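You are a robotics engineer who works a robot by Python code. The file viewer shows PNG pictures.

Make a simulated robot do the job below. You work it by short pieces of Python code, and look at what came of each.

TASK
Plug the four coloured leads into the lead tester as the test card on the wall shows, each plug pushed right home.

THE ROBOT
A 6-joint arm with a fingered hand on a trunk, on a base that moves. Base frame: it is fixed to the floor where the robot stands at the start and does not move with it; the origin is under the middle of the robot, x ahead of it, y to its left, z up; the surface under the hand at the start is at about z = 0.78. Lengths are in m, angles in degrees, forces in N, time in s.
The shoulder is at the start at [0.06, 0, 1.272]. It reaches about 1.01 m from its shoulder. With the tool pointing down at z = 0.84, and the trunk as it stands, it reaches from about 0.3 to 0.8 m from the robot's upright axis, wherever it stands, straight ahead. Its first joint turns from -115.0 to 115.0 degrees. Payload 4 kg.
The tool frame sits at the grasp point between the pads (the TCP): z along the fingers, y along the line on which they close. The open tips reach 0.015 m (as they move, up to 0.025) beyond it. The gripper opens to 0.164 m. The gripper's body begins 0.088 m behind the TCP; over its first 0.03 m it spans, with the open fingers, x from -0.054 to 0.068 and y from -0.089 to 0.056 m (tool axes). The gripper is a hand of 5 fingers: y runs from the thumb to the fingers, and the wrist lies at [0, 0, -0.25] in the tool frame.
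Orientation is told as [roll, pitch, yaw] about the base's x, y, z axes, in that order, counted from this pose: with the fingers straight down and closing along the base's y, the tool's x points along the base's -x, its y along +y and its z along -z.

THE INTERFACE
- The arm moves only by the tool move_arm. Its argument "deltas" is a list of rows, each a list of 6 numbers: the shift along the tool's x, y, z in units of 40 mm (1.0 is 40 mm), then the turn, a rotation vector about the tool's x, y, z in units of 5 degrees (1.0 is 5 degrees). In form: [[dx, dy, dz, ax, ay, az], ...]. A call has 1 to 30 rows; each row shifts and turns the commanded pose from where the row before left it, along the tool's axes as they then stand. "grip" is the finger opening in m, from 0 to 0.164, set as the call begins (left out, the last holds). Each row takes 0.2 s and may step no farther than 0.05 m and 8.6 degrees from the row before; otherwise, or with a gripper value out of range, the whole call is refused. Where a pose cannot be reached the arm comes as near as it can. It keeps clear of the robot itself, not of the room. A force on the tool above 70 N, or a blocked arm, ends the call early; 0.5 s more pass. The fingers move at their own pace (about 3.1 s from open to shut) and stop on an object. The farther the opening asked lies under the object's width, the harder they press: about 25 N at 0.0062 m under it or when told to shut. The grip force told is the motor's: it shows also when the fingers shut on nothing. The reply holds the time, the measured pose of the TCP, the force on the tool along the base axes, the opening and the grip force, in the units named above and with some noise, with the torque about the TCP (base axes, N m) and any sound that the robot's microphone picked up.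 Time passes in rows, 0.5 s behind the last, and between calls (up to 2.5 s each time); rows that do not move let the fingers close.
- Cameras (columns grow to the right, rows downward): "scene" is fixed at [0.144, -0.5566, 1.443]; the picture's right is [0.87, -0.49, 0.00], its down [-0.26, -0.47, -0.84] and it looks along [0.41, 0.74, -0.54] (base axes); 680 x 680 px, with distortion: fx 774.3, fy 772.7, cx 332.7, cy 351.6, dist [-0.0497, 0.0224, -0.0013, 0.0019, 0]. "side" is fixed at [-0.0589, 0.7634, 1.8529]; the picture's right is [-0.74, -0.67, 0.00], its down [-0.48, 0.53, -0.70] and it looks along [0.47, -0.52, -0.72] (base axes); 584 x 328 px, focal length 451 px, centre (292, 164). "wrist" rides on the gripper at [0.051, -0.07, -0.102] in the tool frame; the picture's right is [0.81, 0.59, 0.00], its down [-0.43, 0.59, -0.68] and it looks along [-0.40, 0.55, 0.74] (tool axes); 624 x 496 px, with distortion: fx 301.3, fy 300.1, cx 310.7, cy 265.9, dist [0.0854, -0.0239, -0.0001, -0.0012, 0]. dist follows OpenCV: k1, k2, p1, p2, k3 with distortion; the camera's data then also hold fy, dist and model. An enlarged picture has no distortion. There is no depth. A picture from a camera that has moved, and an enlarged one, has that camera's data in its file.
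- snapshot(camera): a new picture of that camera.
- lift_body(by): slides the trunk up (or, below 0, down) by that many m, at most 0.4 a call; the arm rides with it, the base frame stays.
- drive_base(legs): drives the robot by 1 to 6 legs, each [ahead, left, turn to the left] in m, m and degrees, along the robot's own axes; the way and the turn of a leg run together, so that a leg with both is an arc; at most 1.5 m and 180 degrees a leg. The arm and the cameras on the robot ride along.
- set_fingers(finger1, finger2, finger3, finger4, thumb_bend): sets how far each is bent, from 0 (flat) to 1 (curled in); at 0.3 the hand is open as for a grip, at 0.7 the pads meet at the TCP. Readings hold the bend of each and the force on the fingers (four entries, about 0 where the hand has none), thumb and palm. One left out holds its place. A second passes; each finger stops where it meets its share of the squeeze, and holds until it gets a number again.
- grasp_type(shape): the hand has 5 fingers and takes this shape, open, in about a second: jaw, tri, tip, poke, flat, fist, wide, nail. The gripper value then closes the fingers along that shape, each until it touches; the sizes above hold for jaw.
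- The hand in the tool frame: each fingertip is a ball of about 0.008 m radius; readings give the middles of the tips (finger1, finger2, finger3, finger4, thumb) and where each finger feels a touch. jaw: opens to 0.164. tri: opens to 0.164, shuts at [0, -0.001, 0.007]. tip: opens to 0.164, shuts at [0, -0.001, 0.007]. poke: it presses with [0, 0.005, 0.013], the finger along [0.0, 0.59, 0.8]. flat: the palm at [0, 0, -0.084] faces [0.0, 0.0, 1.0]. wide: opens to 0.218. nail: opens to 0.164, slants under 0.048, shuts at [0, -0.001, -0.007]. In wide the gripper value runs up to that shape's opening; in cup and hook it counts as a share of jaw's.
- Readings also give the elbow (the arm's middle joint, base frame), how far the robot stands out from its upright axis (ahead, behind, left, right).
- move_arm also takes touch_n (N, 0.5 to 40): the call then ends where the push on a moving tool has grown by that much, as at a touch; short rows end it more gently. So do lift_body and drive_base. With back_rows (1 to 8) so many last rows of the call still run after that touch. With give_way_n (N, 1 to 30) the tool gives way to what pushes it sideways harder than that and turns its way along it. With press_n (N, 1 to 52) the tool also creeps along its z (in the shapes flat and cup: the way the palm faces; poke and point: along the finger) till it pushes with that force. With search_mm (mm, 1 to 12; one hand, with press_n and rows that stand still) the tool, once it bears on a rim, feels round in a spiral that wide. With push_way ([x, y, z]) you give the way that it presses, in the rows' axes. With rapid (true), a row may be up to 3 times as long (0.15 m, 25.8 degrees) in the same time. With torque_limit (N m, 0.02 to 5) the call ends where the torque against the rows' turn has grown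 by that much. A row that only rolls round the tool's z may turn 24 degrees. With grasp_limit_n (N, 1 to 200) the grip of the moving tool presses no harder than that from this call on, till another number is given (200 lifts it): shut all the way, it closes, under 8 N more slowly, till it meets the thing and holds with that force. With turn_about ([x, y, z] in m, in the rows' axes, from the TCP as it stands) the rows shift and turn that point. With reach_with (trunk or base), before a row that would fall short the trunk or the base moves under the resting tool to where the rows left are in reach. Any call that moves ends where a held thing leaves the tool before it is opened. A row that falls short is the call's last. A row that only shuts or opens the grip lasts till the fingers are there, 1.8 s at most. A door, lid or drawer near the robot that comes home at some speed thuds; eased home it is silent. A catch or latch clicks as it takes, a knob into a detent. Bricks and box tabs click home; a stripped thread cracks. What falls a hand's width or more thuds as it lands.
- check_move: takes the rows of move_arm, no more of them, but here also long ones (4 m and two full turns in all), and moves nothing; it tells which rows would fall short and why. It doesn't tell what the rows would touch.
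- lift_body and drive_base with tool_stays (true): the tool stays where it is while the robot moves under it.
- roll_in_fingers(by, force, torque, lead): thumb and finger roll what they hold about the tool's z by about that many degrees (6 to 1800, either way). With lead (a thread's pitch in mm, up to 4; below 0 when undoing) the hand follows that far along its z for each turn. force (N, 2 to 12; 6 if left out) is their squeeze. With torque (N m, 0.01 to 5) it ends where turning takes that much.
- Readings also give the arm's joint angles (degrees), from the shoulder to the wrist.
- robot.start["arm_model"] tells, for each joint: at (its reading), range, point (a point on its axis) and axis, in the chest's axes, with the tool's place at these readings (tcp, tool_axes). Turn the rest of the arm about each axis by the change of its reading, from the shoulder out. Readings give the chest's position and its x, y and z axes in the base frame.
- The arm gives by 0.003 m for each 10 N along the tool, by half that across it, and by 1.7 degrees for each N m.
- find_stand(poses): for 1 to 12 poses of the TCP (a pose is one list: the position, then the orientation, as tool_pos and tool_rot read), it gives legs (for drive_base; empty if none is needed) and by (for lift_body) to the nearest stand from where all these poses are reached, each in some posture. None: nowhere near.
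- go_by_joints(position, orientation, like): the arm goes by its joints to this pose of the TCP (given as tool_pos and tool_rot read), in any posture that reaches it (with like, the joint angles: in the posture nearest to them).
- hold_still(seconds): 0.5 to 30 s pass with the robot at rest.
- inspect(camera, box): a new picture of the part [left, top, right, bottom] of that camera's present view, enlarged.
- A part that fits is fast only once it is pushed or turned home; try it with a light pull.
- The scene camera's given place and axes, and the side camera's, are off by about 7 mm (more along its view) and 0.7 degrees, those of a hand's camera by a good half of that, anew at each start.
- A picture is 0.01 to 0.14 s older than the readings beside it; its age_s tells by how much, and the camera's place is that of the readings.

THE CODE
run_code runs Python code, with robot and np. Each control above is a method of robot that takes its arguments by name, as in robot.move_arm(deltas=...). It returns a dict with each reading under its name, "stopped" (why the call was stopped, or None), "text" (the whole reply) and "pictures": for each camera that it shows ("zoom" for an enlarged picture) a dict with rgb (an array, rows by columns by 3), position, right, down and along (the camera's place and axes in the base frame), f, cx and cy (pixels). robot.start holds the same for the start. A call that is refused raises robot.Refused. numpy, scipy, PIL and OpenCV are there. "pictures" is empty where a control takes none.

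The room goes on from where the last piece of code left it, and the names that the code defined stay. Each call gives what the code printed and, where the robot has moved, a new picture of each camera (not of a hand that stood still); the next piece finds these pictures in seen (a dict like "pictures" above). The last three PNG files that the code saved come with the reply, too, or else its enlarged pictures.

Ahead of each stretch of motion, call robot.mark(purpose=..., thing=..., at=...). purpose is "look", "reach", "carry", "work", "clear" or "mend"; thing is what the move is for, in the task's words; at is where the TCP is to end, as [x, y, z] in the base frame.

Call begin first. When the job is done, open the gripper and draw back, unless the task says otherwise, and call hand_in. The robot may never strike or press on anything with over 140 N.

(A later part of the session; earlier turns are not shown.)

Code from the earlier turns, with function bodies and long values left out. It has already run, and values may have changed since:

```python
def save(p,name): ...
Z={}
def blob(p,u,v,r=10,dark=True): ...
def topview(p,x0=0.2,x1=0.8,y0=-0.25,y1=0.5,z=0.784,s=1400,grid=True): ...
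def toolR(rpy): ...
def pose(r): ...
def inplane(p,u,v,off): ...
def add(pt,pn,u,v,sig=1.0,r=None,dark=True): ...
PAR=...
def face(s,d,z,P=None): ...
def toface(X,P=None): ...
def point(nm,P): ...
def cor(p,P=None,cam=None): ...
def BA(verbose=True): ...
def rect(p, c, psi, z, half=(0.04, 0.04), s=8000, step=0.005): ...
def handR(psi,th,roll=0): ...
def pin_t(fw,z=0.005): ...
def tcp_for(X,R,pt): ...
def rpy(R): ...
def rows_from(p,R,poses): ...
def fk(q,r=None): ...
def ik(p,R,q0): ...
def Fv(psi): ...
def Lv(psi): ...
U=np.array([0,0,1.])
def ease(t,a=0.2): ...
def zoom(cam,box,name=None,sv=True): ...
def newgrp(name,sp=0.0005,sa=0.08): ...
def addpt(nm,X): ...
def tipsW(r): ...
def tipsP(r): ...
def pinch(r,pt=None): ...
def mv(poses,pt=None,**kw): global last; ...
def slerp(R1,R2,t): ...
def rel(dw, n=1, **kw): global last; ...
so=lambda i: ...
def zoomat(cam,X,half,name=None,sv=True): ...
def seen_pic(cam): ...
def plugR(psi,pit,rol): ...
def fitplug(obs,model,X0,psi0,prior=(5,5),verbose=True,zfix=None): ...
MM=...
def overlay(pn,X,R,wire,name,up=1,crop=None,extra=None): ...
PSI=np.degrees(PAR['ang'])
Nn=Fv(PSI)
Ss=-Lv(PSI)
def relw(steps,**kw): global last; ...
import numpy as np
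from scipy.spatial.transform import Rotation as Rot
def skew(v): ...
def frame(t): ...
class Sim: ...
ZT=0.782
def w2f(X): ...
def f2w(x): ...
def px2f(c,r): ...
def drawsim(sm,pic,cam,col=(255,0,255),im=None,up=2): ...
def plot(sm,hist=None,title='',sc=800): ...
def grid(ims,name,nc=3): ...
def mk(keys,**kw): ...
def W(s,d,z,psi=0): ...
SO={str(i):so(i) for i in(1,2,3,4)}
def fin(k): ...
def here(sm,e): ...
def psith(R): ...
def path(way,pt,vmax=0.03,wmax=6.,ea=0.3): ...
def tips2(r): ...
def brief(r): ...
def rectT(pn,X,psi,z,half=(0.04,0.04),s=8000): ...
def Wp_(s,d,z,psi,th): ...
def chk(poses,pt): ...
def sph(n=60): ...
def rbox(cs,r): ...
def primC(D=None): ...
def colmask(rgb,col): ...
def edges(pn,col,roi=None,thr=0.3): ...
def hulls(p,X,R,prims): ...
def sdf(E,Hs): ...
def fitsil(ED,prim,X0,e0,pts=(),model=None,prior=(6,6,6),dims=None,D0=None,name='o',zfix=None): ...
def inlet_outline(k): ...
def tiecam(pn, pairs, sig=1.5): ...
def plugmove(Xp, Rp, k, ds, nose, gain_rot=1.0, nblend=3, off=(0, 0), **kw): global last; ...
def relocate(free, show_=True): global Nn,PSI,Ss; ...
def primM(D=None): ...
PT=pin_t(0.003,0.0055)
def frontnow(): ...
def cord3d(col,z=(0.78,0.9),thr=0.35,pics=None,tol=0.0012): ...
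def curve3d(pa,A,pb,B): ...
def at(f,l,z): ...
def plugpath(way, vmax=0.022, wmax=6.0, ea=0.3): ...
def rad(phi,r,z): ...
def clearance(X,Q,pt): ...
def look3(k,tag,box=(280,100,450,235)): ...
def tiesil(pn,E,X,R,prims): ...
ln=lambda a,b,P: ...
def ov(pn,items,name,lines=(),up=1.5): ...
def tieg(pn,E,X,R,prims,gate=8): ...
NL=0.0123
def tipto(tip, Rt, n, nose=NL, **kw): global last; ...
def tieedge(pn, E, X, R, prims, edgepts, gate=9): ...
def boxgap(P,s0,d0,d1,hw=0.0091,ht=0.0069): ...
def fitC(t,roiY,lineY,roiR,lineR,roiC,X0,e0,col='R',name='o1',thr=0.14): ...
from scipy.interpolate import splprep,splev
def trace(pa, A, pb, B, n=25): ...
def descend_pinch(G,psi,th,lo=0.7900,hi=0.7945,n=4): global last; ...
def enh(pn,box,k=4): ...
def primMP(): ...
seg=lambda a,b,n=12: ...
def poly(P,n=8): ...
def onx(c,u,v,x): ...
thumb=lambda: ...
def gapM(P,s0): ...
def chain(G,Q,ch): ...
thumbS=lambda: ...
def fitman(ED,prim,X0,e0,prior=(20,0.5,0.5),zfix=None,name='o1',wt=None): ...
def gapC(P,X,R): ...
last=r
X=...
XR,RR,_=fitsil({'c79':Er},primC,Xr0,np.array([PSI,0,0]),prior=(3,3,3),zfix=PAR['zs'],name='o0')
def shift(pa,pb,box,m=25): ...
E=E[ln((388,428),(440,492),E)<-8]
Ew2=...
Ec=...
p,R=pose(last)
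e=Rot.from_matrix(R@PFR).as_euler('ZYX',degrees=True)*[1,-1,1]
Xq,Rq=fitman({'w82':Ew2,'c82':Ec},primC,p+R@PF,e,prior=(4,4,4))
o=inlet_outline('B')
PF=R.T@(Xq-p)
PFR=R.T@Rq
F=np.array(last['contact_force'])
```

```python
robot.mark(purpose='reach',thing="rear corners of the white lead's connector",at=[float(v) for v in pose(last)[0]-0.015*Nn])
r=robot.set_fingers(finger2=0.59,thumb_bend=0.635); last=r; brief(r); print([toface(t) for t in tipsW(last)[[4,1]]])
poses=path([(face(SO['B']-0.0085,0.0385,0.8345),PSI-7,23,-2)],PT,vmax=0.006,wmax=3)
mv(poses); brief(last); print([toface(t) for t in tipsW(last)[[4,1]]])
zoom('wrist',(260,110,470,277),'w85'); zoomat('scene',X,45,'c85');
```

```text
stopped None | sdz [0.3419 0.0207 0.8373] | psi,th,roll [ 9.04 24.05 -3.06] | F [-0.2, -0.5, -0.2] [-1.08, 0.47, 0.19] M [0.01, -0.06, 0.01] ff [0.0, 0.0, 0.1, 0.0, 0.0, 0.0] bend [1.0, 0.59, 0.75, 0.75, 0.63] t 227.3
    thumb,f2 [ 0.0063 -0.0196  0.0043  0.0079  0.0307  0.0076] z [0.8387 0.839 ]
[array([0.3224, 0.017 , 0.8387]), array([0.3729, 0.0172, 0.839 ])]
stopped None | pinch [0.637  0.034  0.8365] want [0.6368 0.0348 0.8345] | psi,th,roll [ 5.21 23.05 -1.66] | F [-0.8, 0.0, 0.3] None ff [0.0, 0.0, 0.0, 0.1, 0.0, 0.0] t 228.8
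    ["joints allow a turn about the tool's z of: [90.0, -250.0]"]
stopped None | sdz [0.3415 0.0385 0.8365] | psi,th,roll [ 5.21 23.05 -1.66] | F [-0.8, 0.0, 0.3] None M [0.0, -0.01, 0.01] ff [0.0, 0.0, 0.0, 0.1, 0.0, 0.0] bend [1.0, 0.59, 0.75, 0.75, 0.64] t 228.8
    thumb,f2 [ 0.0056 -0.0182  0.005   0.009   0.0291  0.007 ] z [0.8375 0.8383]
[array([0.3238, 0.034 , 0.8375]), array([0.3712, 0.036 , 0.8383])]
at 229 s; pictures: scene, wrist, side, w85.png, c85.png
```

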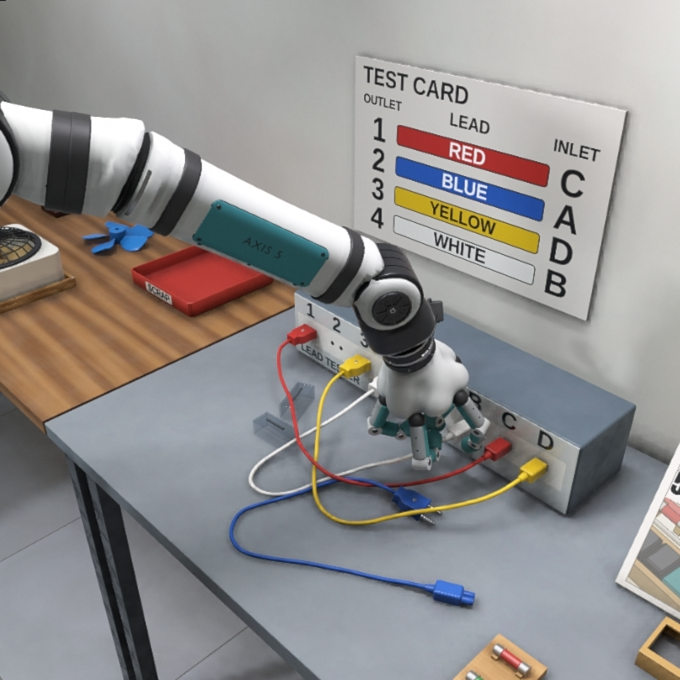

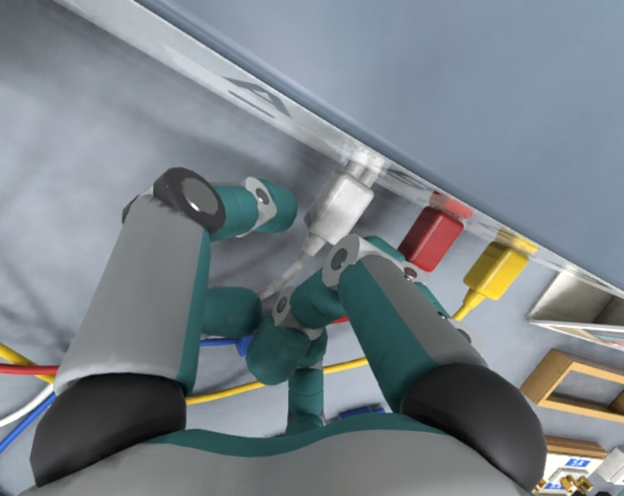

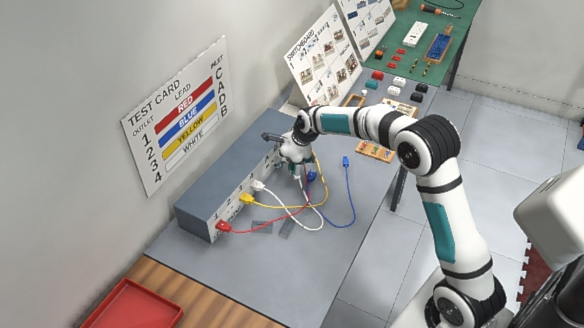

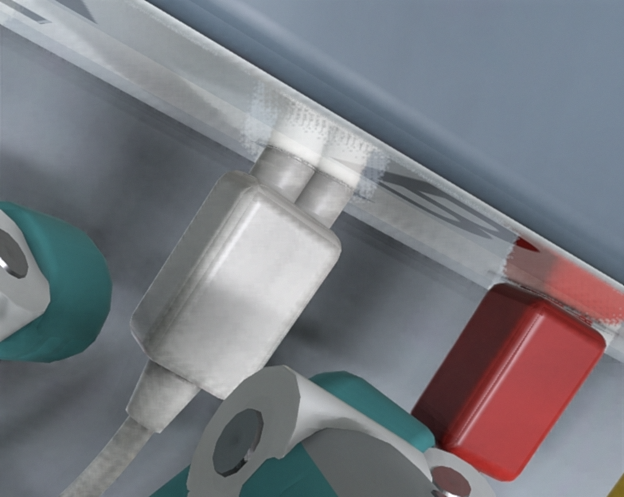

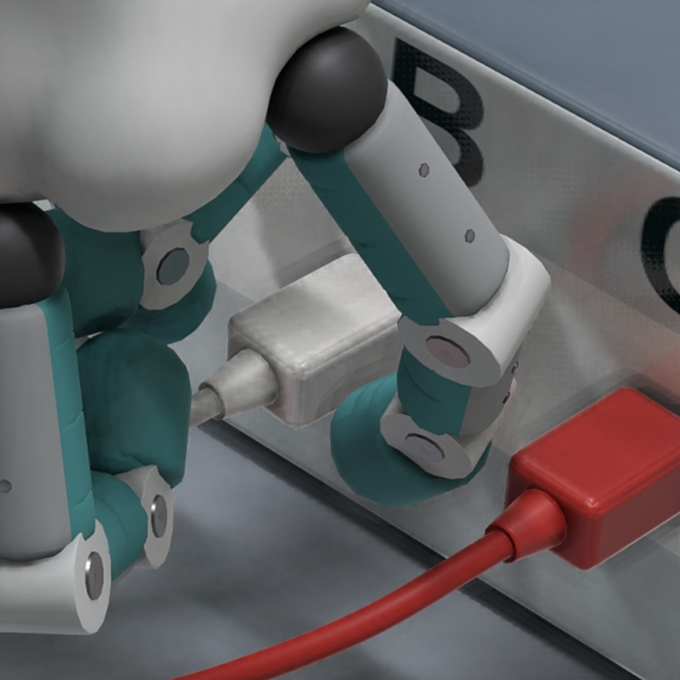

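```python
E=edges('w85','R',roi=(405,280,610,485),thr=0.16); E=E[ln((495,281),(605,335),E)>10]; E=E[~((E[:,0]<480)&(E[:,1]>425))]
tieedge('w85',E,XR,RR,primC(),[(143,0),(300,97),(500,218),(620,287)])
Ew2=np.vstack([poly([(131,322),(136,310),(220,178),(231,171)]),poly([(249,172),(262,152)],5),poly([(351,195),(329,228)],5),poly([(340,244),(340,256),(268,361)]),poly([(133,337),(146,354)],5),poly([(147,364),(127,407)]),poly([(162,432),(199,391)]),poly([(203,389),(220,398)],5)])
Ec=np.vstack([poly([(229,319),(236,313),(345,255)]),poly([(228,325),(227,355)],5),poly([(274,414),(292,427),(304,426),(328,411)]),poly([(204,382),(240,352)]),poly([(226,416),(265,404)])])
Xq,Rq=fitman({'w85':Ew2,'c85':Ec},primC,face(SO['B'],0.0064,PAR['zs']),[PSI-4,2,0],prior=(6,6,6))
print('tip',toface(Xq+Rq@[NL,0,0])-[SO['B'],0,PAR['zs']],'back',toface(Xq+Rq@[-0.0296,0,0])); T=tipsW(last); print([(Rq.T@(t-Xq)).round(4) for t in T[[4,1]]])
```

```text
tie [ 0.82 -0.97  0.62] [-0.04 -0.03  0.06] 0.75
front sdz [0.3486 0.0059 0.8368] psi-PSI,pitch,roll [-6.24  2.21  0.11]  {'w85': (54, 1.28), 'c85': (44, 0.95)}
tip [ 0.0006 -0.0063  0.0004] back [0.3454 0.0353 0.8357]
[array([-0.0306,  0.0216,  0.0018]), array([-0.0274, -0.0257,  0.0026])]
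at 229 s; pictures: o1.png
```

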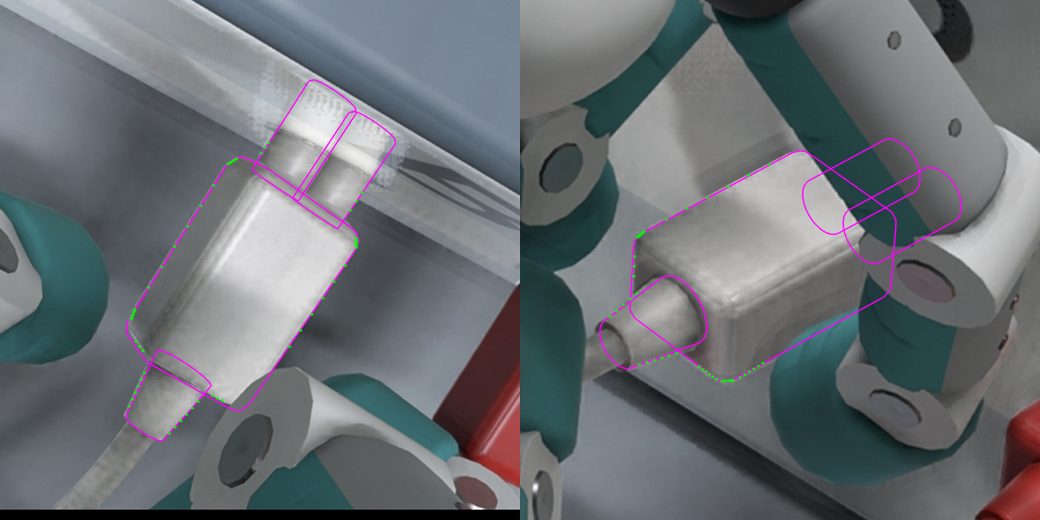

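```python
relw([-0.0018*U]); T=tipsW(last); print([(Rq.T@(t-Xq)).round(4) for t in T[[4,1]]])
if 0.8335<T[4,2]<0.8375:
    r=robot.set_fingers(finger2=0.8,thumb_bend=0.8); last=r; brief(r); print([toface(t) for t in tipsW(last)[[4,1]]])
F=np.array(last['contact_force']); print('F along s,n,z',F@Ss,F@Nn,F[2])
zoom('wrist',(260,110,470,277),'w86'); zoomat('scene',X,45,'c86');
```

```text
stopped None | sdz [0.3385 0.0386 0.8334] | psi,th,roll [ 5.21 23.05 -1.66] | F [-0.9, 0.3, 0.5] None M [0.0, 0.03, 0.02] ff [0.0, 0.0, 0.0, 0.0, 0.1, 0.0] bend [1.0, 0.59, 0.75, 0.75, 0.64] t 229.2
    thumb,f2 [ 0.0056 -0.0182  0.005   0.009   0.0291  0.007 ] z [0.8344 0.8352]
[array([-0.0312,  0.0246, -0.0013]), array([-0.028 , -0.0228, -0.0004])]
stopped None | sdz [0.3381 0.0384 0.8336] | psi,th,roll [ 5.27 23.02 -1.74] | F [-0.5, 1.5, 1.0] [-0.22, 0.64, -0.02] M [-0.02, -0.03, 0.02] ff [0.1, 8.8, 0.1, 0.0, 10.8, 0.1] bend [1.0, 0.62, 0.75, 0.75, 0.71] t 230.3
    ['touch: [-, [0.0135, 0.0148, 0.0072], -, -, [0.0054, -0.0028, 0.01]]']
    thumb,f2 [ 0.0011 -0.0044  0.0026  0.0067  0.0234  0.0065] z [0.8354 0.8348]
[array([0.3333, 0.0407, 0.8354]), array([0.3617, 0.0376, 0.8348])]
F along s,n,z -1.5725186429274083 -0.1648791000877377 1.0
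at 230 s; pictures: scene, wrist, side, w86.png, c86.png
```

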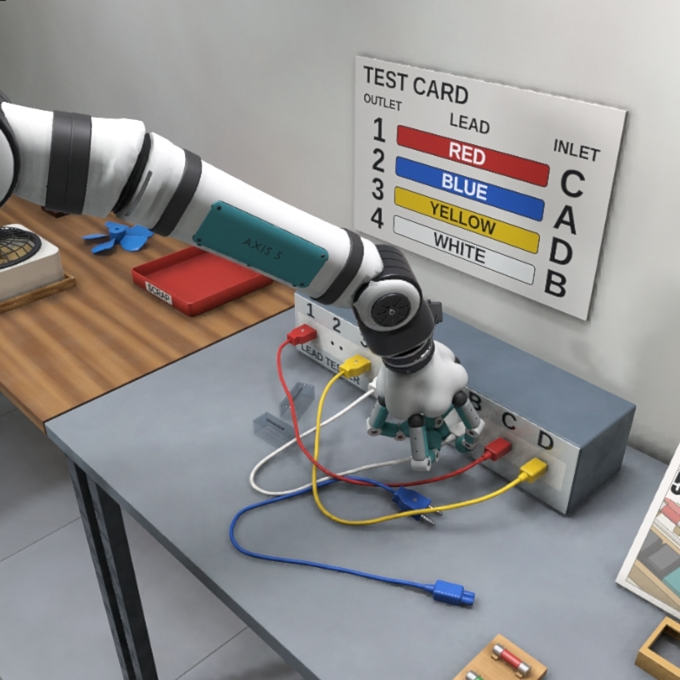

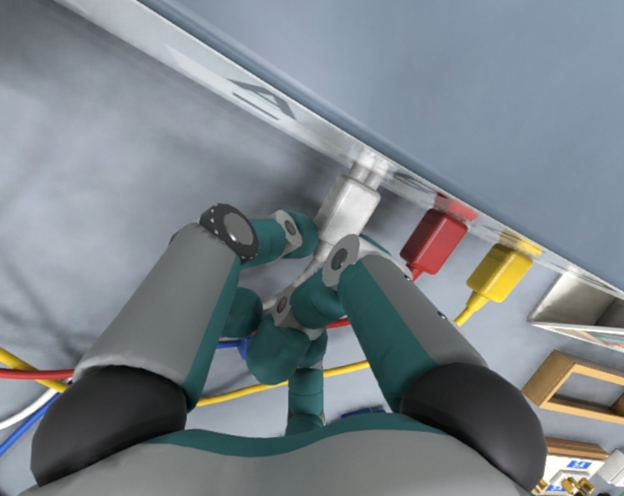

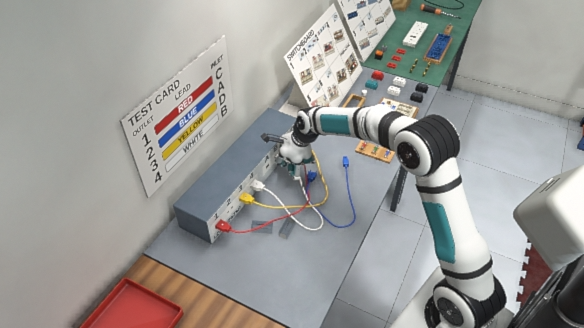

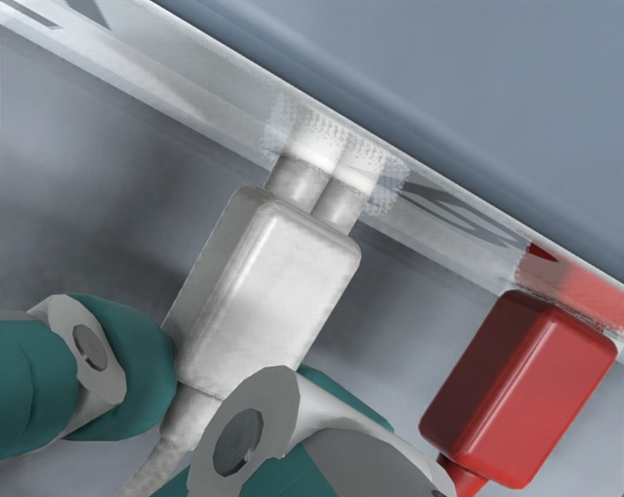

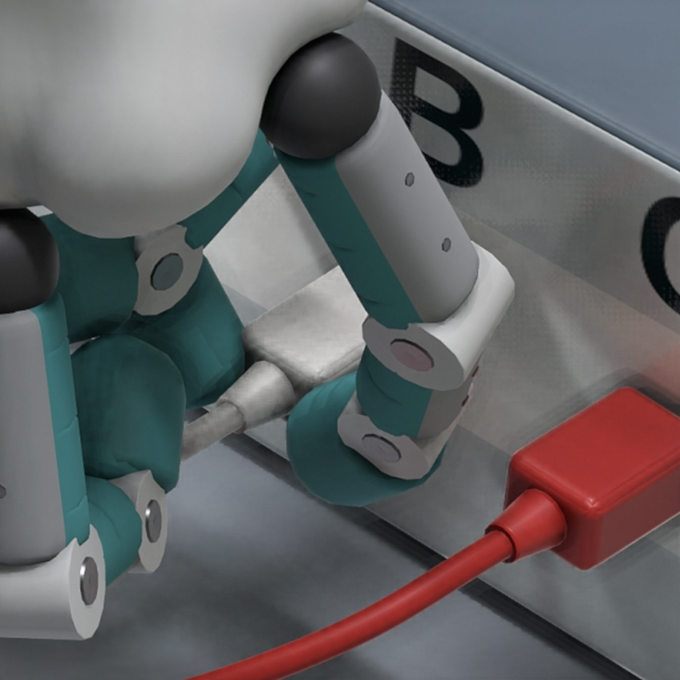

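```python
robot.mark(purpose='work',thing="press the white lead's connector home in inlet B",at=[float(v) for v in pose(last)[0]+0.013*Nn])
relw([0.002*Nn+0.0004*Ss+0.0005*U]*2+[0.0022*Nn]*6,touch_n=24)
F=np.array(last['contact_force']); print('F along s,n,z',F@Ss,F@Nn,F[2]); print([toface(t) for t in tipsW(last)[[4,1]]])
zoom('wrist',(260,110,470,277),'w87'); zoomat('scene',X,45,'c87');
```

```text
stopped None | sdz [0.3379 0.0285 0.8332] | psi,th,roll [ 5.25 22.51 -1.67] | F [-18.0, 1.2, 1.2] None M [-0.1, 0.0, -0.07] ff [0.1, 12.8, 0.0, 0.1, 23.3, 0.1] bend [1.0, 0.61, 0.75, 0.75, 0.74] t 232.3
    ['touch: [-, [0.011, 0.0184, 0.0081], -, -, [0.0037, -0.0003, 0.0062]]', 'heard: snap']
    thumb,f2 [ 0.0005 -0.0018  0.0012  0.0039  0.0258  0.0066] z [0.8361 0.8333]
F along s,n,z -5.052157240519894 -17.31807458169246 1.2
[array([0.3355, 0.0322, 0.8361]), array([0.3637, 0.0305, 0.8333])]
at 232 s; pictures: scene, wrist, side, w87.png, c87.png
```

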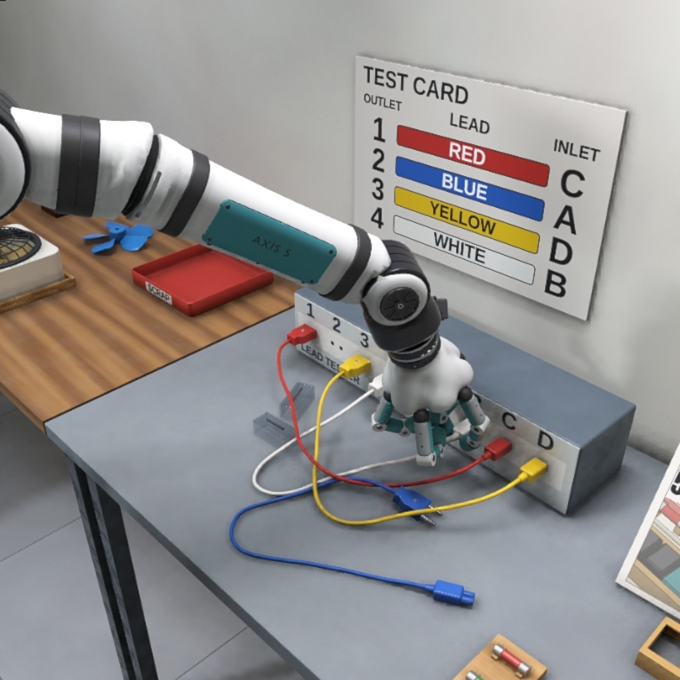

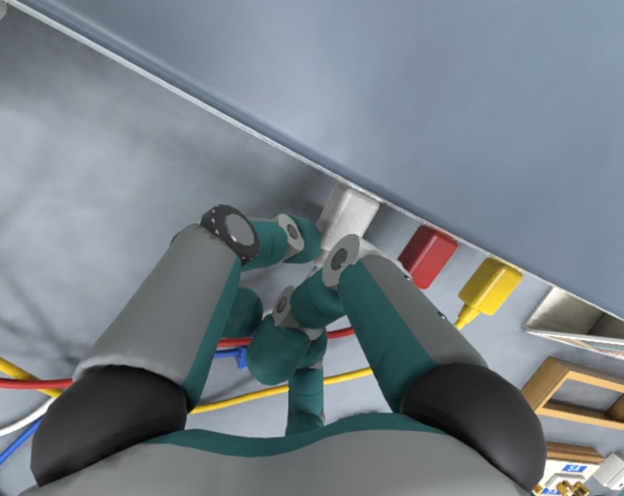

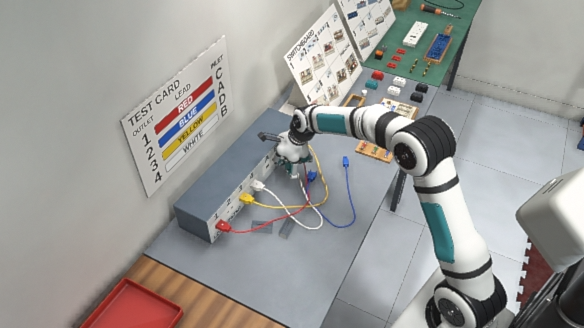

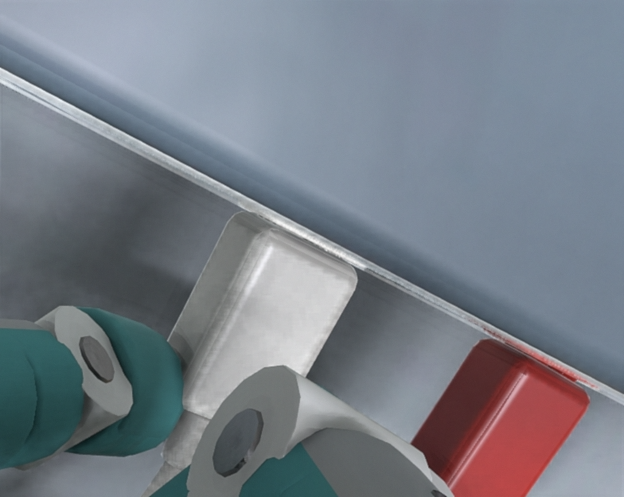

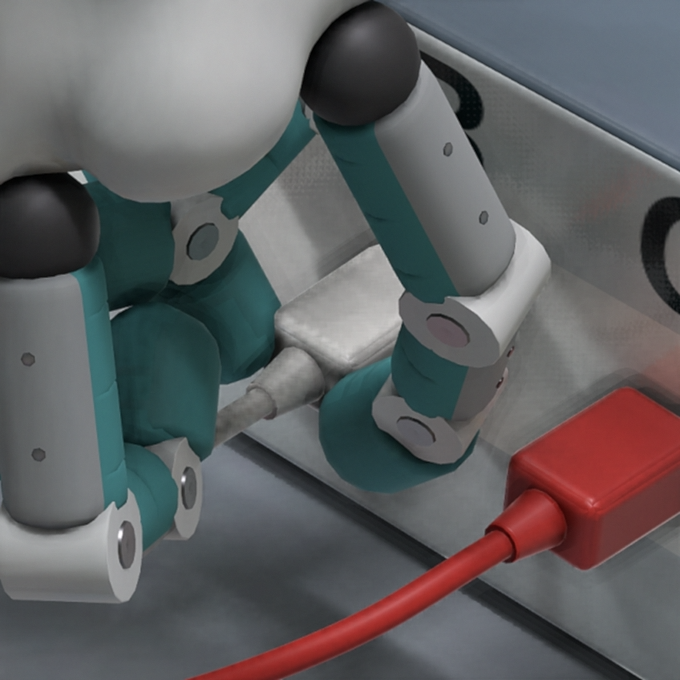

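```python
robot.mark(purpose='work',thing="light pull on the white lead's connector",at=[float(v) for v in pose(last)[0]-0.007*Nn])
relw([-0.004*Nn-0.0006*Ss]*2+[-0.0035*Nn,-0.003*Nn]+[0*Nn]*2)
F=np.array(last['mean force'] if last.get('mean force') else last['contact_force']); print('F along s,n,z',F@Ss,F@Nn,F[2]); print([toface(t) for t in tipsW(last)[[4,1]]])
zoom('wrist',(260,110,470,277),'w88'); zoom('scene',(220,370,490,640),'c88'); zoom('side',(230,145,390,245),'s88');
```

```text
stopped None | sdz [0.3405 0.0366 0.8347] | psi,th,roll [ 5.03 23.08 -1.86] | F [1.9, -0.7, 0.4] [1.12, -0.8, -0.28] M [-0.03, -0.02, -0.01] ff [0.0, 5.7, 0.0, 0.1, 3.1, 0.0] bend [1.0, 0.64, 0.75, 0.75, 0.75] t 233.7
    ['touch: [-, [0.0132, 0.0134, 0.0132], -, -, [0.0038, 0.0045, 0.0032]]']
    thumb,f2 [-0.0011  0.0015 -0.0021  0.0052  0.0204  0.0061] z [0.8401 0.8357]
F along s,n,z 1.0226350253759737 0.9212044316406006 -0.28
[array([0.341 , 0.0435, 0.8401]), array([0.3611, 0.037 , 0.8357])]
at 234 s; pictures: scene, wrist, side, w88.png, c88.png, s88.png
```

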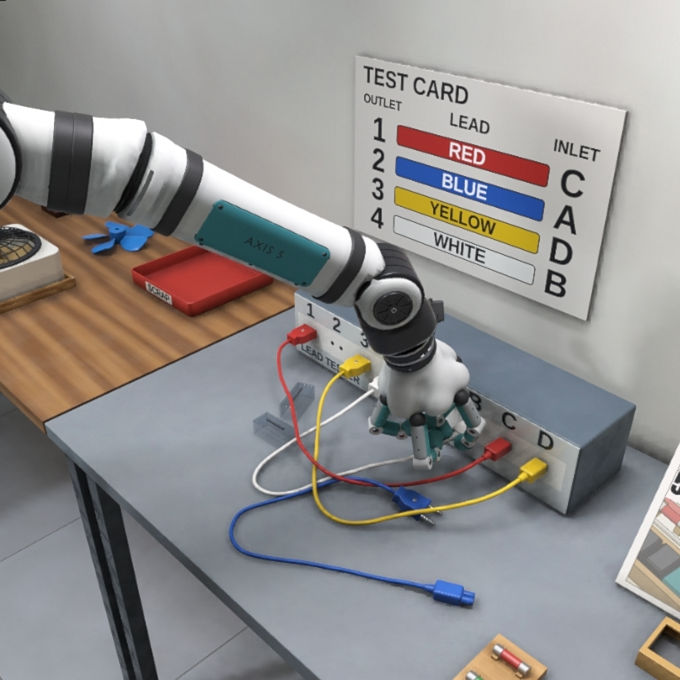

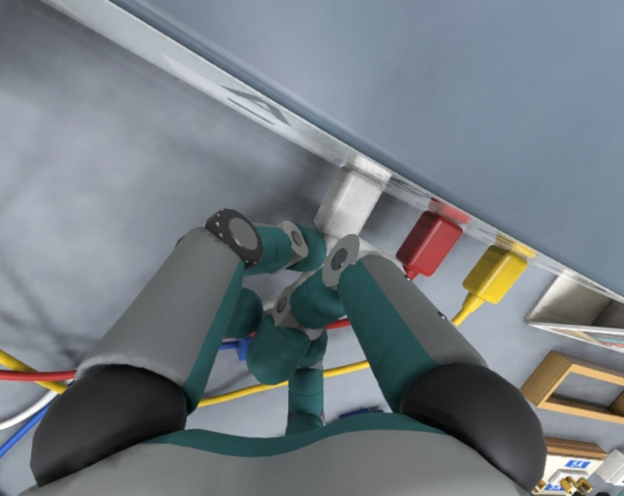

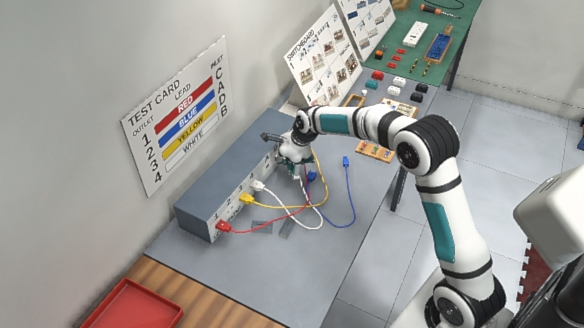

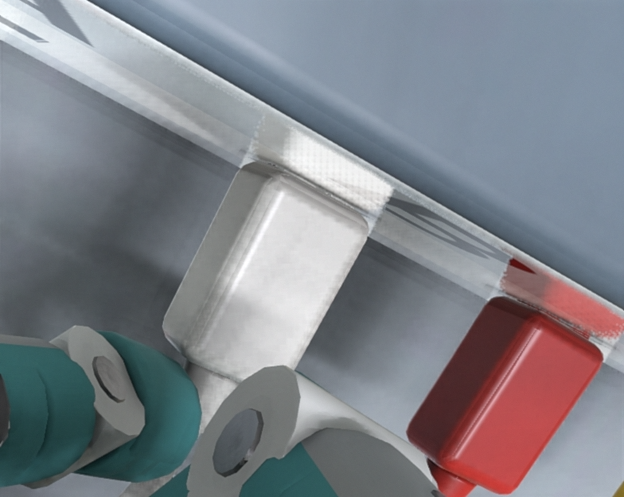

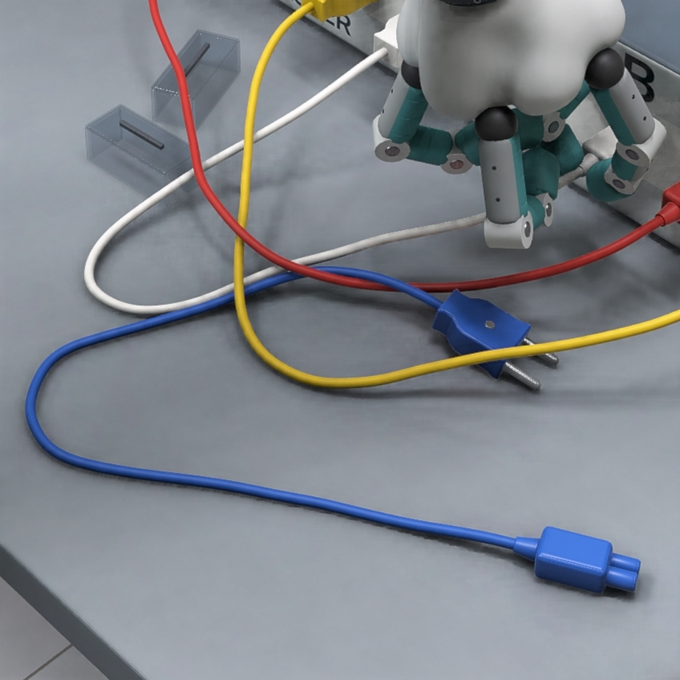

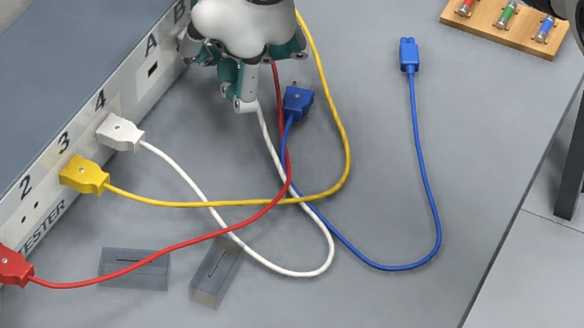

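```python
zoomat('scene',face(0.365,0.135,0.80),40,'c89'); zoomat('side',face(0.365,0.135,0.80),30,'s89'); zoomat('scene',face(0.49,0.17,0.79),40,'c90',sv=False); zoomat('side',face(0.49,0.17,0.79),30,'s90',sv=False)
Yc=trace('c88',[(678,318),(600,335),(520,351),(440,365),(380,379),(330,383),(285,370),(252,340),(240,300),(240,250),(247,180),(252,110),(265,55),(290,20),(310,5)],'s88',[(298,12),(312,40),(325,85),(340,125),(347,160),(338,185),(315,197),(280,202),(220,204),(170,204),(135,198),(105,185)],n=20)
Rc=trace('c88',[(660,220),(610,248),(550,270),(480,284),(420,288),(360,284),(310,273),(265,252),(225,215),(198,170),(190,125),(180,75),(160,30),(153,2)],'s88',[(272,55),(277,90),(283,130),(288,170),(282,193),(260,214),(220,232),(170,249),(120,272),(70,285),(32,278)],n=20)
Bc=trace('c88',[(442,306),(410,290),(370,276),(330,270),(290,276),(240,291),(190,311),(130,328),(70,348),(40,375),(31,410),(45,445),(90,467),(200,482),(300,500),(400,524),(515,545)],'s88',[(291,117),(285,138),(284,160),(292,187),(310,207),(335,232),(365,260),(395,268),(425,260),(439,238),(432,205),(420,160),(414,115),(411,75)],n=26)
Wk=trace('c88',[(485,217),(400,235),(320,257),(250,280),(190,303),(140,311),(102,298),(89,270),(105,235),(150,200),(200,168),(280,125),(340,83),(385,52)],'s88',[(257,105),(265,135),(280,170),(300,200),(325,230),(330,255),(310,273),(280,270),(245,247),(215,215),(190,180),(165,157),(140,142)],n=22)
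for nm,Cc in (('Y',Yc),('R',Rc),('B',Bc),('W',Wk)): print(nm,'len',np.linalg.norm(np.diff(Cc[:,:3],axis=0),axis=1).sum().round(3)); print(Cc.round(3).tolist())
```

```text
Y len 0.49
[[0.443, 0.08, 0.047, 0.597], [0.432, 0.096, 0.044, 0.088], [0.42, 0.11, 0.039, 0.411], [0.407, 0.123, 0.033, 0.236], [0.394, 0.135, 0.027, 0.441], [0.38, 0.148, 0.021, 0.358], [0.368, 0.163, 0.016, 0.392], [0.355, 0.177, 0.01, 0.407], [0.341, 0.19, 0.004, 0.137], [0.322, 0.199, 0.0, 0.286], [0.3, 0.203, 0.0, 1.285], [0.29, 0.208, 0.019, 0.113], [0.292, 0.212, 0.049, 0.116], [0.241, 0.168, 0.016, 0.378], [0.223, 0.15, 0.022, 0.209], [0.205, 0.132, 0.029, 0.252], [0.187, 0.114, 0.037, 0.408], [0.17, 0.093, 0.045, 0.405], [0.157, 0.067, 0.051, 0.424], [0.153, 0.04, 0.055, 0.456]]
R len 0.452
[[0.402, 0.044, 0.059, 46.154], [0.396, 0.058, 0.051, 29.064], [0.388, 0.073, 0.045, 12.349], [0.379, 0.087, 0.04, 0.196], [0.367, 0.097, 0.032, 0.458], [0.353, 0.107, 0.025, 0.46], [0.339, 0.117, 0.019, 0.216], [0.325, 0.128, 0.015, 0.27], [0.311, 0.139, 0.013, 0.3], [0.296, 0.149, 0.013, 0.275], [0.28, 0.158, 0.014, 0.148], [0.263, 0.165, 0.016, 0.417], [0.245, 0.168, 0.02, 0.123], [0.223, 0.166, 0.023, 0.112], [0.226, 0.18, 0.053, 0.14], [0.179, 0.148, 0.03, 0.155], [0.155, 0.131, 0.032, 0.41], [0.131, 0.118, 0.036, 0.275], [0.107, 0.109, 0.042, 0.426], [0.078, 0.093, 0.044, 0.19]]
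B len 0.669
[[0.342, 0.128, 0.015, 0.819], [0.324, 0.134, 0.017, 0.238], [0.305, 0.141, 0.018, 0.447], [0.288, 0.15, 0.015, 0.339], [0.273, 0.163, 0.01, 0.374], [0.264, 0.18, 0.007, 0.166], [0.258, 0.199, 0.005, 0.535], [0.251, 0.217, 0.003, 0.412], [0.243, 0.234, 0.001, 0.223], [0.291, 0.289, 0.064, 0.244], [0.233, 0.272, 0.002, 0.041], [0.272, 0.313, 0.04, 0.202], [0.265, 0.314, 0.011, 0.15], [0.278, 0.314, 0.0, 2.426], [0.297, 0.307, 0.0, 0.471], [0.312, 0.297, 0.0, 0.345], [0.326, 0.286, 0.0, 0.572], [0.34, 0.274, 0.0, 0.401], [0.354, 0.264, 0.0, 0.476], [0.368, 0.254, 0.0, 0.154], [0.384, 0.245, 0.0, 0.313], [0.399, 0.236, 0.0, 0.24], [0.413, 0.227, 0.0, 0.184], [0.428, 0.219, 0.001, 0.288], [0.443, 0.211, 0.002, 0.46], [0.458, 0.202, 0.005, 0.128]]
W len 0.669
[[0.33, 0.086, 0.039, 16.701], [0.32, 0.103, 0.038, 0.163], [0.307, 0.115, 0.031, 0.312], [0.295, 0.128, 0.025, 0.227], [0.283, 0.142, 0.019, 0.252], [0.273, 0.157, 0.014, 0.393], [0.264, 0.173, 0.01, 0.496], [0.257, 0.191, 0.007, 0.178], [0.25, 0.208, 0.004, 0.36], [0.24, 0.223, 0.001, 0.391], [0.223, 0.235, 0.0, 1.905], [0.206, 0.236, 0.007, 1.337], [0.214, 0.235, 0.035, 0.296], [0.181, 0.194, 0.008, 0.271], [0.223, 0.205, 0.054, 0.392], [0.186, 0.155, 0.018, 0.347], [0.236, 0.173, 0.069, 0.4], [0.198, 0.119, 0.03, 0.422], [0.206, 0.102, 0.038, 0.382], [0.21, 0.084, 0.045, 0.432], [0.212, 0.063, 0.051, 0.274], [0.212, 0.04, 0.054, 0.523]]
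at 234 s; pictures: c89.png, s89.png
```

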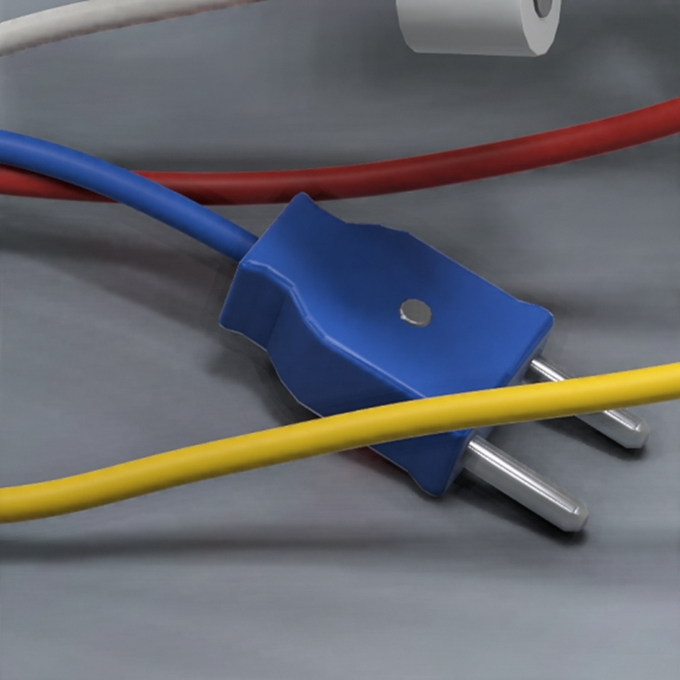

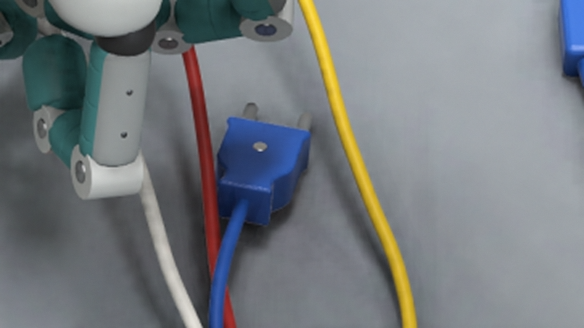

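```python
pts=[('sw','c89',415,312,1),('sw','s89',260,147,1),('pL','c89',632,432,2),('pR','c89',571,514,2),('pL','s89',251,109,1.5),('pR','s89',305,120,1.5)]
Xb,Rb=fitplug(pts,MM,face(0.38,0.125,0.79),PSI-80,prior=(30,20))
e=Rot.from_matrix(Rb).as_euler('ZYX',degrees=True)*[1,-1,1]
Ec=edges('c89','B',roi=(215,185,560,500),thr=0.35); Es=edges('s89','B',roi=(210,110,315,228),thr=0.35)
Xb,Rb,_=fitsil({'c89':Ec,'s89':Es},primM,Xb,e,pts=pts,model=MM,prior=(10,10,10),name='o1'); print('neck',toface(Xb+Rb@[-0.0335,0,0]))
Xc7,Rc7=fitman({'c90':edges('c90','B',thr=0.35)[::2],'s90':edges('s90','B',thr=0.35)[::2]},primC,face(0.497,0.183,0.7887),[PSI-58,0,0],prior=(20,1,1),name='o2') if False else (None,None)
save(Z['c90'],'c90.png'); save(Z['s90'],'s90.png')
```

```text
front centre [ 0.5677 -0.021   0.7878] sdz [0.3804 0.1181 0.7878] psi,pitch,roll [-62.24 -12.84  -0.03] sd [0.18 0.18 0.21 0.63 0.67 1.35] 
 res [ 0.2 -0.   0.1  0.3 -0.  -0.5  0.   0.1  0.1  0.5  0.5  0.  -0.4 -0. ]
front sdz [0.3806 0.1184 0.7884] psi-PSI,pitch,roll [-74.32 -13.59  -1.29]  {'c89': (325, 1.42), 's89': (128, 0.93)}
neck [0.3492 0.1272 0.7963]
at 234 s; pictures: o1.png, c90.png, s90.png
```

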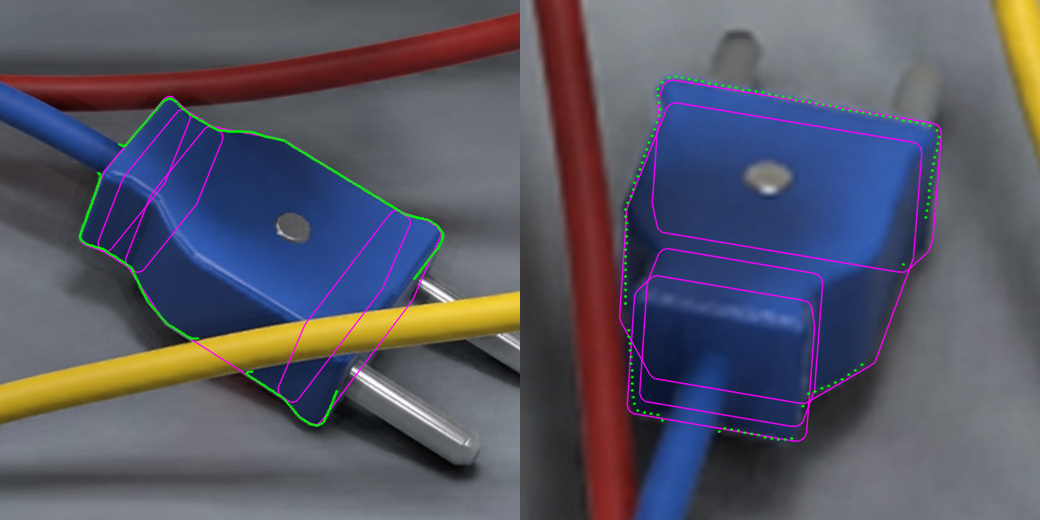

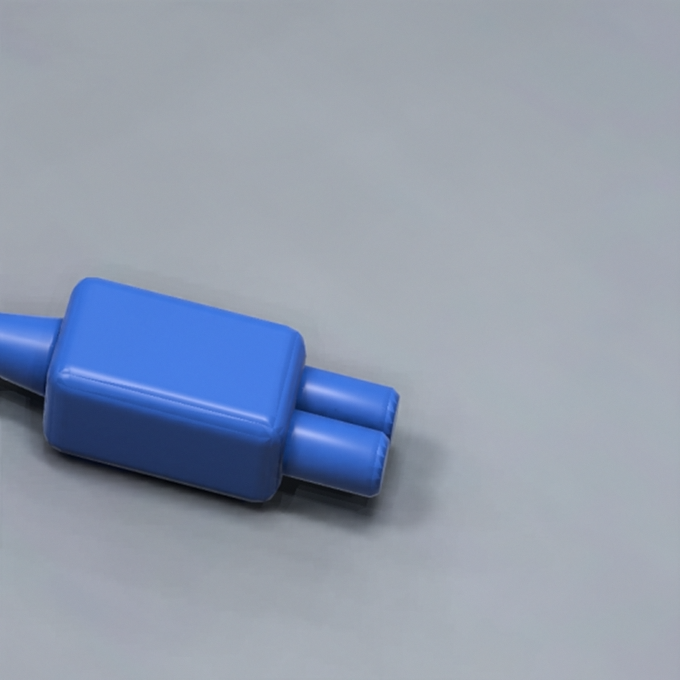

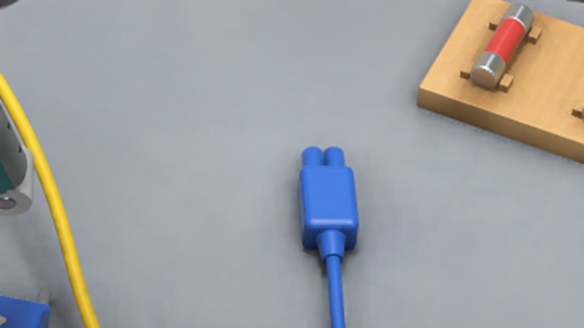

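```python
psiB=np.degrees(np.arctan2(Rb[1,0],Rb[0,0])); Fb,Lb=Fv(psiB),Lv(psiB); Nk=Xb+Rb@[-0.0335,0,0]
def dense(Cc,drop=()):
    P=np.array([face(c[0],c[1],ZT+max(c[2],0.0022)) for i,c in enumerate(Cc) if i not in drop and c[3]<3]); return np.array(splev(np.linspace(0,1,300),splprep(P.T,s=2e-6)[0])).T
RD,YD,WD=dense(Rc,(14,)),dense(Yc,(11,12)),dense(Wk,(12,14,16))
for nm,Dn in(('red',RD),('yel',YD),('white',WD)):
    q=np.c_[(Dn-Nk)@Fb,(Dn-Nk)@Lb,Dn[:,2]-ZT]; m=(np.abs(q[:,1])<0.075)
    print(nm,[q[m][np.argmin(np.abs(q[m][:,0]-f))].round(3).tolist() for f in(-0.06,-0.04,-0.02,-0.005,0.005,0.018,0.03)])
thB=5; Gb=Nk+0.0012*Fb+0.002*Lb; Gb[2]=0.7955; clearance(Gb,handR(psiB,thB),PT)
H=Nk+0.014*Fb-0.011*Lb
way=[(face(0.3435,0.041,0.843),5,23,-1),(face(0.345,0.055,0.872),-3,21,0),(face(0.358,0.11,0.868),psiB+14,9,0),(np.r_[H[:2],0.838],psiB,thB,0),(np.r_[H[:2],0.820],psiB,thB,0)]
poses=path(way,PT,vmax=0.02,wmax=6.5); print(len(poses)); chk(poses,PT)
chk(poses+[(Gb,handR(psiB,thB)),(Gb-0.005*U,handR(psiB,18))],PT)
```

```text
red [[-0.06, -0.008, 0.013], [-0.04, -0.001, 0.014], [-0.02, 0.007, 0.016], [-0.005, 0.013, 0.02], [0.005, 0.017, 0.023], [0.018, 0.022, 0.029], [0.03, 0.026, 0.035]]
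yel [[-0.06, -0.062, 0.002], [-0.04, -0.061, 0.002], [-0.021, -0.056, 0.006], [-0.004, -0.047, 0.012], [0.005, -0.042, 0.015], [0.018, -0.033, 0.019], [0.03, -0.026, 0.023]]
white [[-0.06, 0.009, 0.022], [-0.04, 0.021, 0.03], [-0.021, 0.032, 0.038], [-0.021, 0.032, 0.038], [-0.021, 0.032, 0.038], [-0.021, 0.032, 0.038], [-0.021, 0.032, 0.038]]
   f1pip      s 0.375 d 0.118 z 0.064  gap to tester 0.106
   f1base     s 0.382 d 0.116 z 0.114  gap to tester 0.103
   thpip      s 0.344 d 0.082 z 0.066  gap to tester 0.070
   thpip_open s 0.345 d 0.071 z 0.067  gap to tester 0.059
   thbase     s 0.341 d 0.083 z 0.112  gap to tester 0.070
   f2pip      s 0.374 d 0.174 z 0.067  gap to tester 0.162
   cam        s 0.393 d 0.057 z 0.133  gap to tester 0.045
   f3dip      s 0.317 d 0.161 z 0.041  gap to tester 0.152
   f3pip      s 0.299 d 0.182 z 0.063  gap to tester 0.170
   f4dip      s 0.303 d 0.111 z 0.041  gap to tester 0.101
   f4pip      s 0.277 d 0.103 z 0.063  gap to tester 0.091
   thpip_wide s 0.345 d 0.061 z 0.070  gap to tester 0.049
19
every row is in reach | joints min [11. 25. -0. 89. -7. 36. 83.] max [ 14.  30.   0.  93.  10.  59. 158.]
every row is in reach | joints min [  8.  25.  -0.  89. -22.  36.  83.] max [ 14.  32.   0. 100.  10.  59. 177.]
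at 234 s; pictures: scene, wrist, side
```

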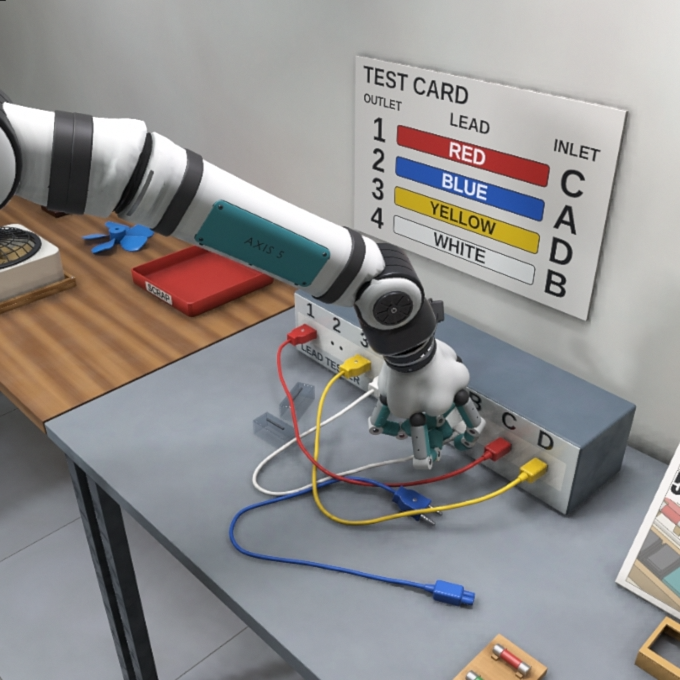

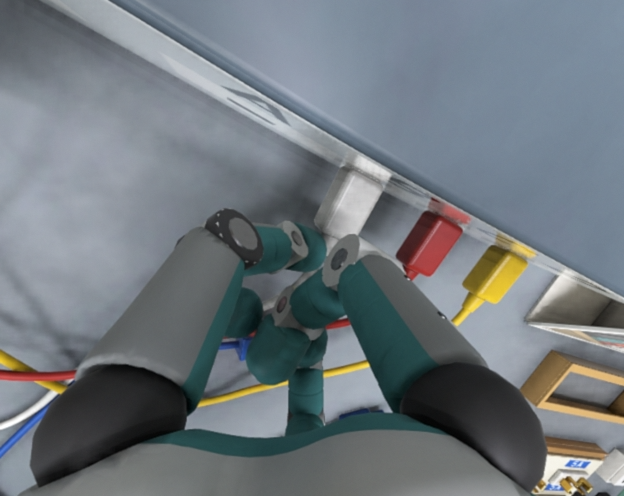

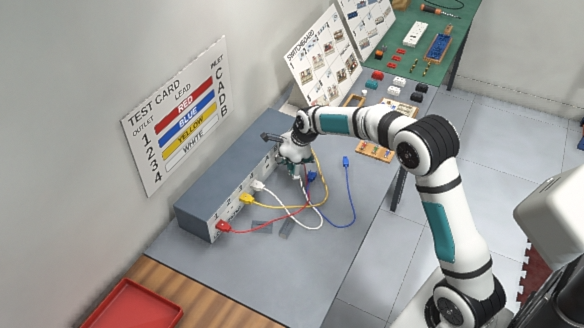

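```python
robot.mark(purpose='clear',thing="white lead's connector in inlet B",at=[float(v) for v in tcp_for(face(0.345,0.055,0.872),handR(-3,21),PT)])
r=robot.set_fingers(finger2=0.612,thumb_bend=0.62); last=r; brief(r)
poses=path(way,PT,vmax=0.02,wmax=6.5)
robot.mark(purpose='reach',thing="blue lead's mains plug",at=[float(v) for v in tcp_for(Gb,handR(psiB,thB),PT)])
mv(poses); brief(last)
rel=lambda P:np.array([(P-Nk)@Fb,(P-Nk)@Lb,P[2]-ZT]).round(4); print([rel(t) for t in tipsW(last)[[4,1]]])
zoom('wrist',(170,70,450,293),'w91'); zoomat('scene',Nk,56,'c91'); zoomat('side',Nk,40,'s91');
```

```text
stopped None | sdz [0.34   0.0369 0.8348] | psi,th,roll [ 5.27 23.02 -1.74] | F [-0.4, 0.6, 0.0] [0.19, -0.25, 0.06] M [0.01, 0.01, 0.0] ff [0.0, 0.0, 0.1, 0.1, 0.0, 0.0] bend [1.0, 0.61, 0.75, 0.75, 0.62] t 234.7
    thumb,f2 [ 0.0067 -0.0204  0.0035  0.008   0.0267  0.006 ] z [0.8375 0.8371]
stopped None | pinch [ 0.55   -0.0107  0.8202] want [ 0.549  -0.0101  0.82  ] | psi,th,roll [-62.03   5.25  -0.03] | F [0.2, 0.4, -0.5] None ff [0.0, 0.0, 0.0, 0.0, 0.0, 0.0] t 238.9
    ["joints allow a turn about the tool's z of: [10.0, -330.0]"]
stopped None | sdz [0.3665 0.133  0.8202] | psi,th,roll [-62.03   5.25  -0.03] | F [0.2, 0.4, -0.5] None M [-0.01, 0.0, 0.04] ff [0.0, 0.0, 0.0, 0.0, 0.0, 0.0] bend [1.0, 0.61, 0.75, 0.75, 0.62] t 238.9
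    thumb,f2 [ 0.007  -0.0221  0.006   0.008   0.0267  0.006 ] z [0.8201 0.8202]
[array([0.0191, 0.0118, 0.0381]), array([ 0.02  , -0.037 ,  0.0382])]
at 239 s; pictures: scene, wrist, side, w91.png, c91.png, s91.png
```

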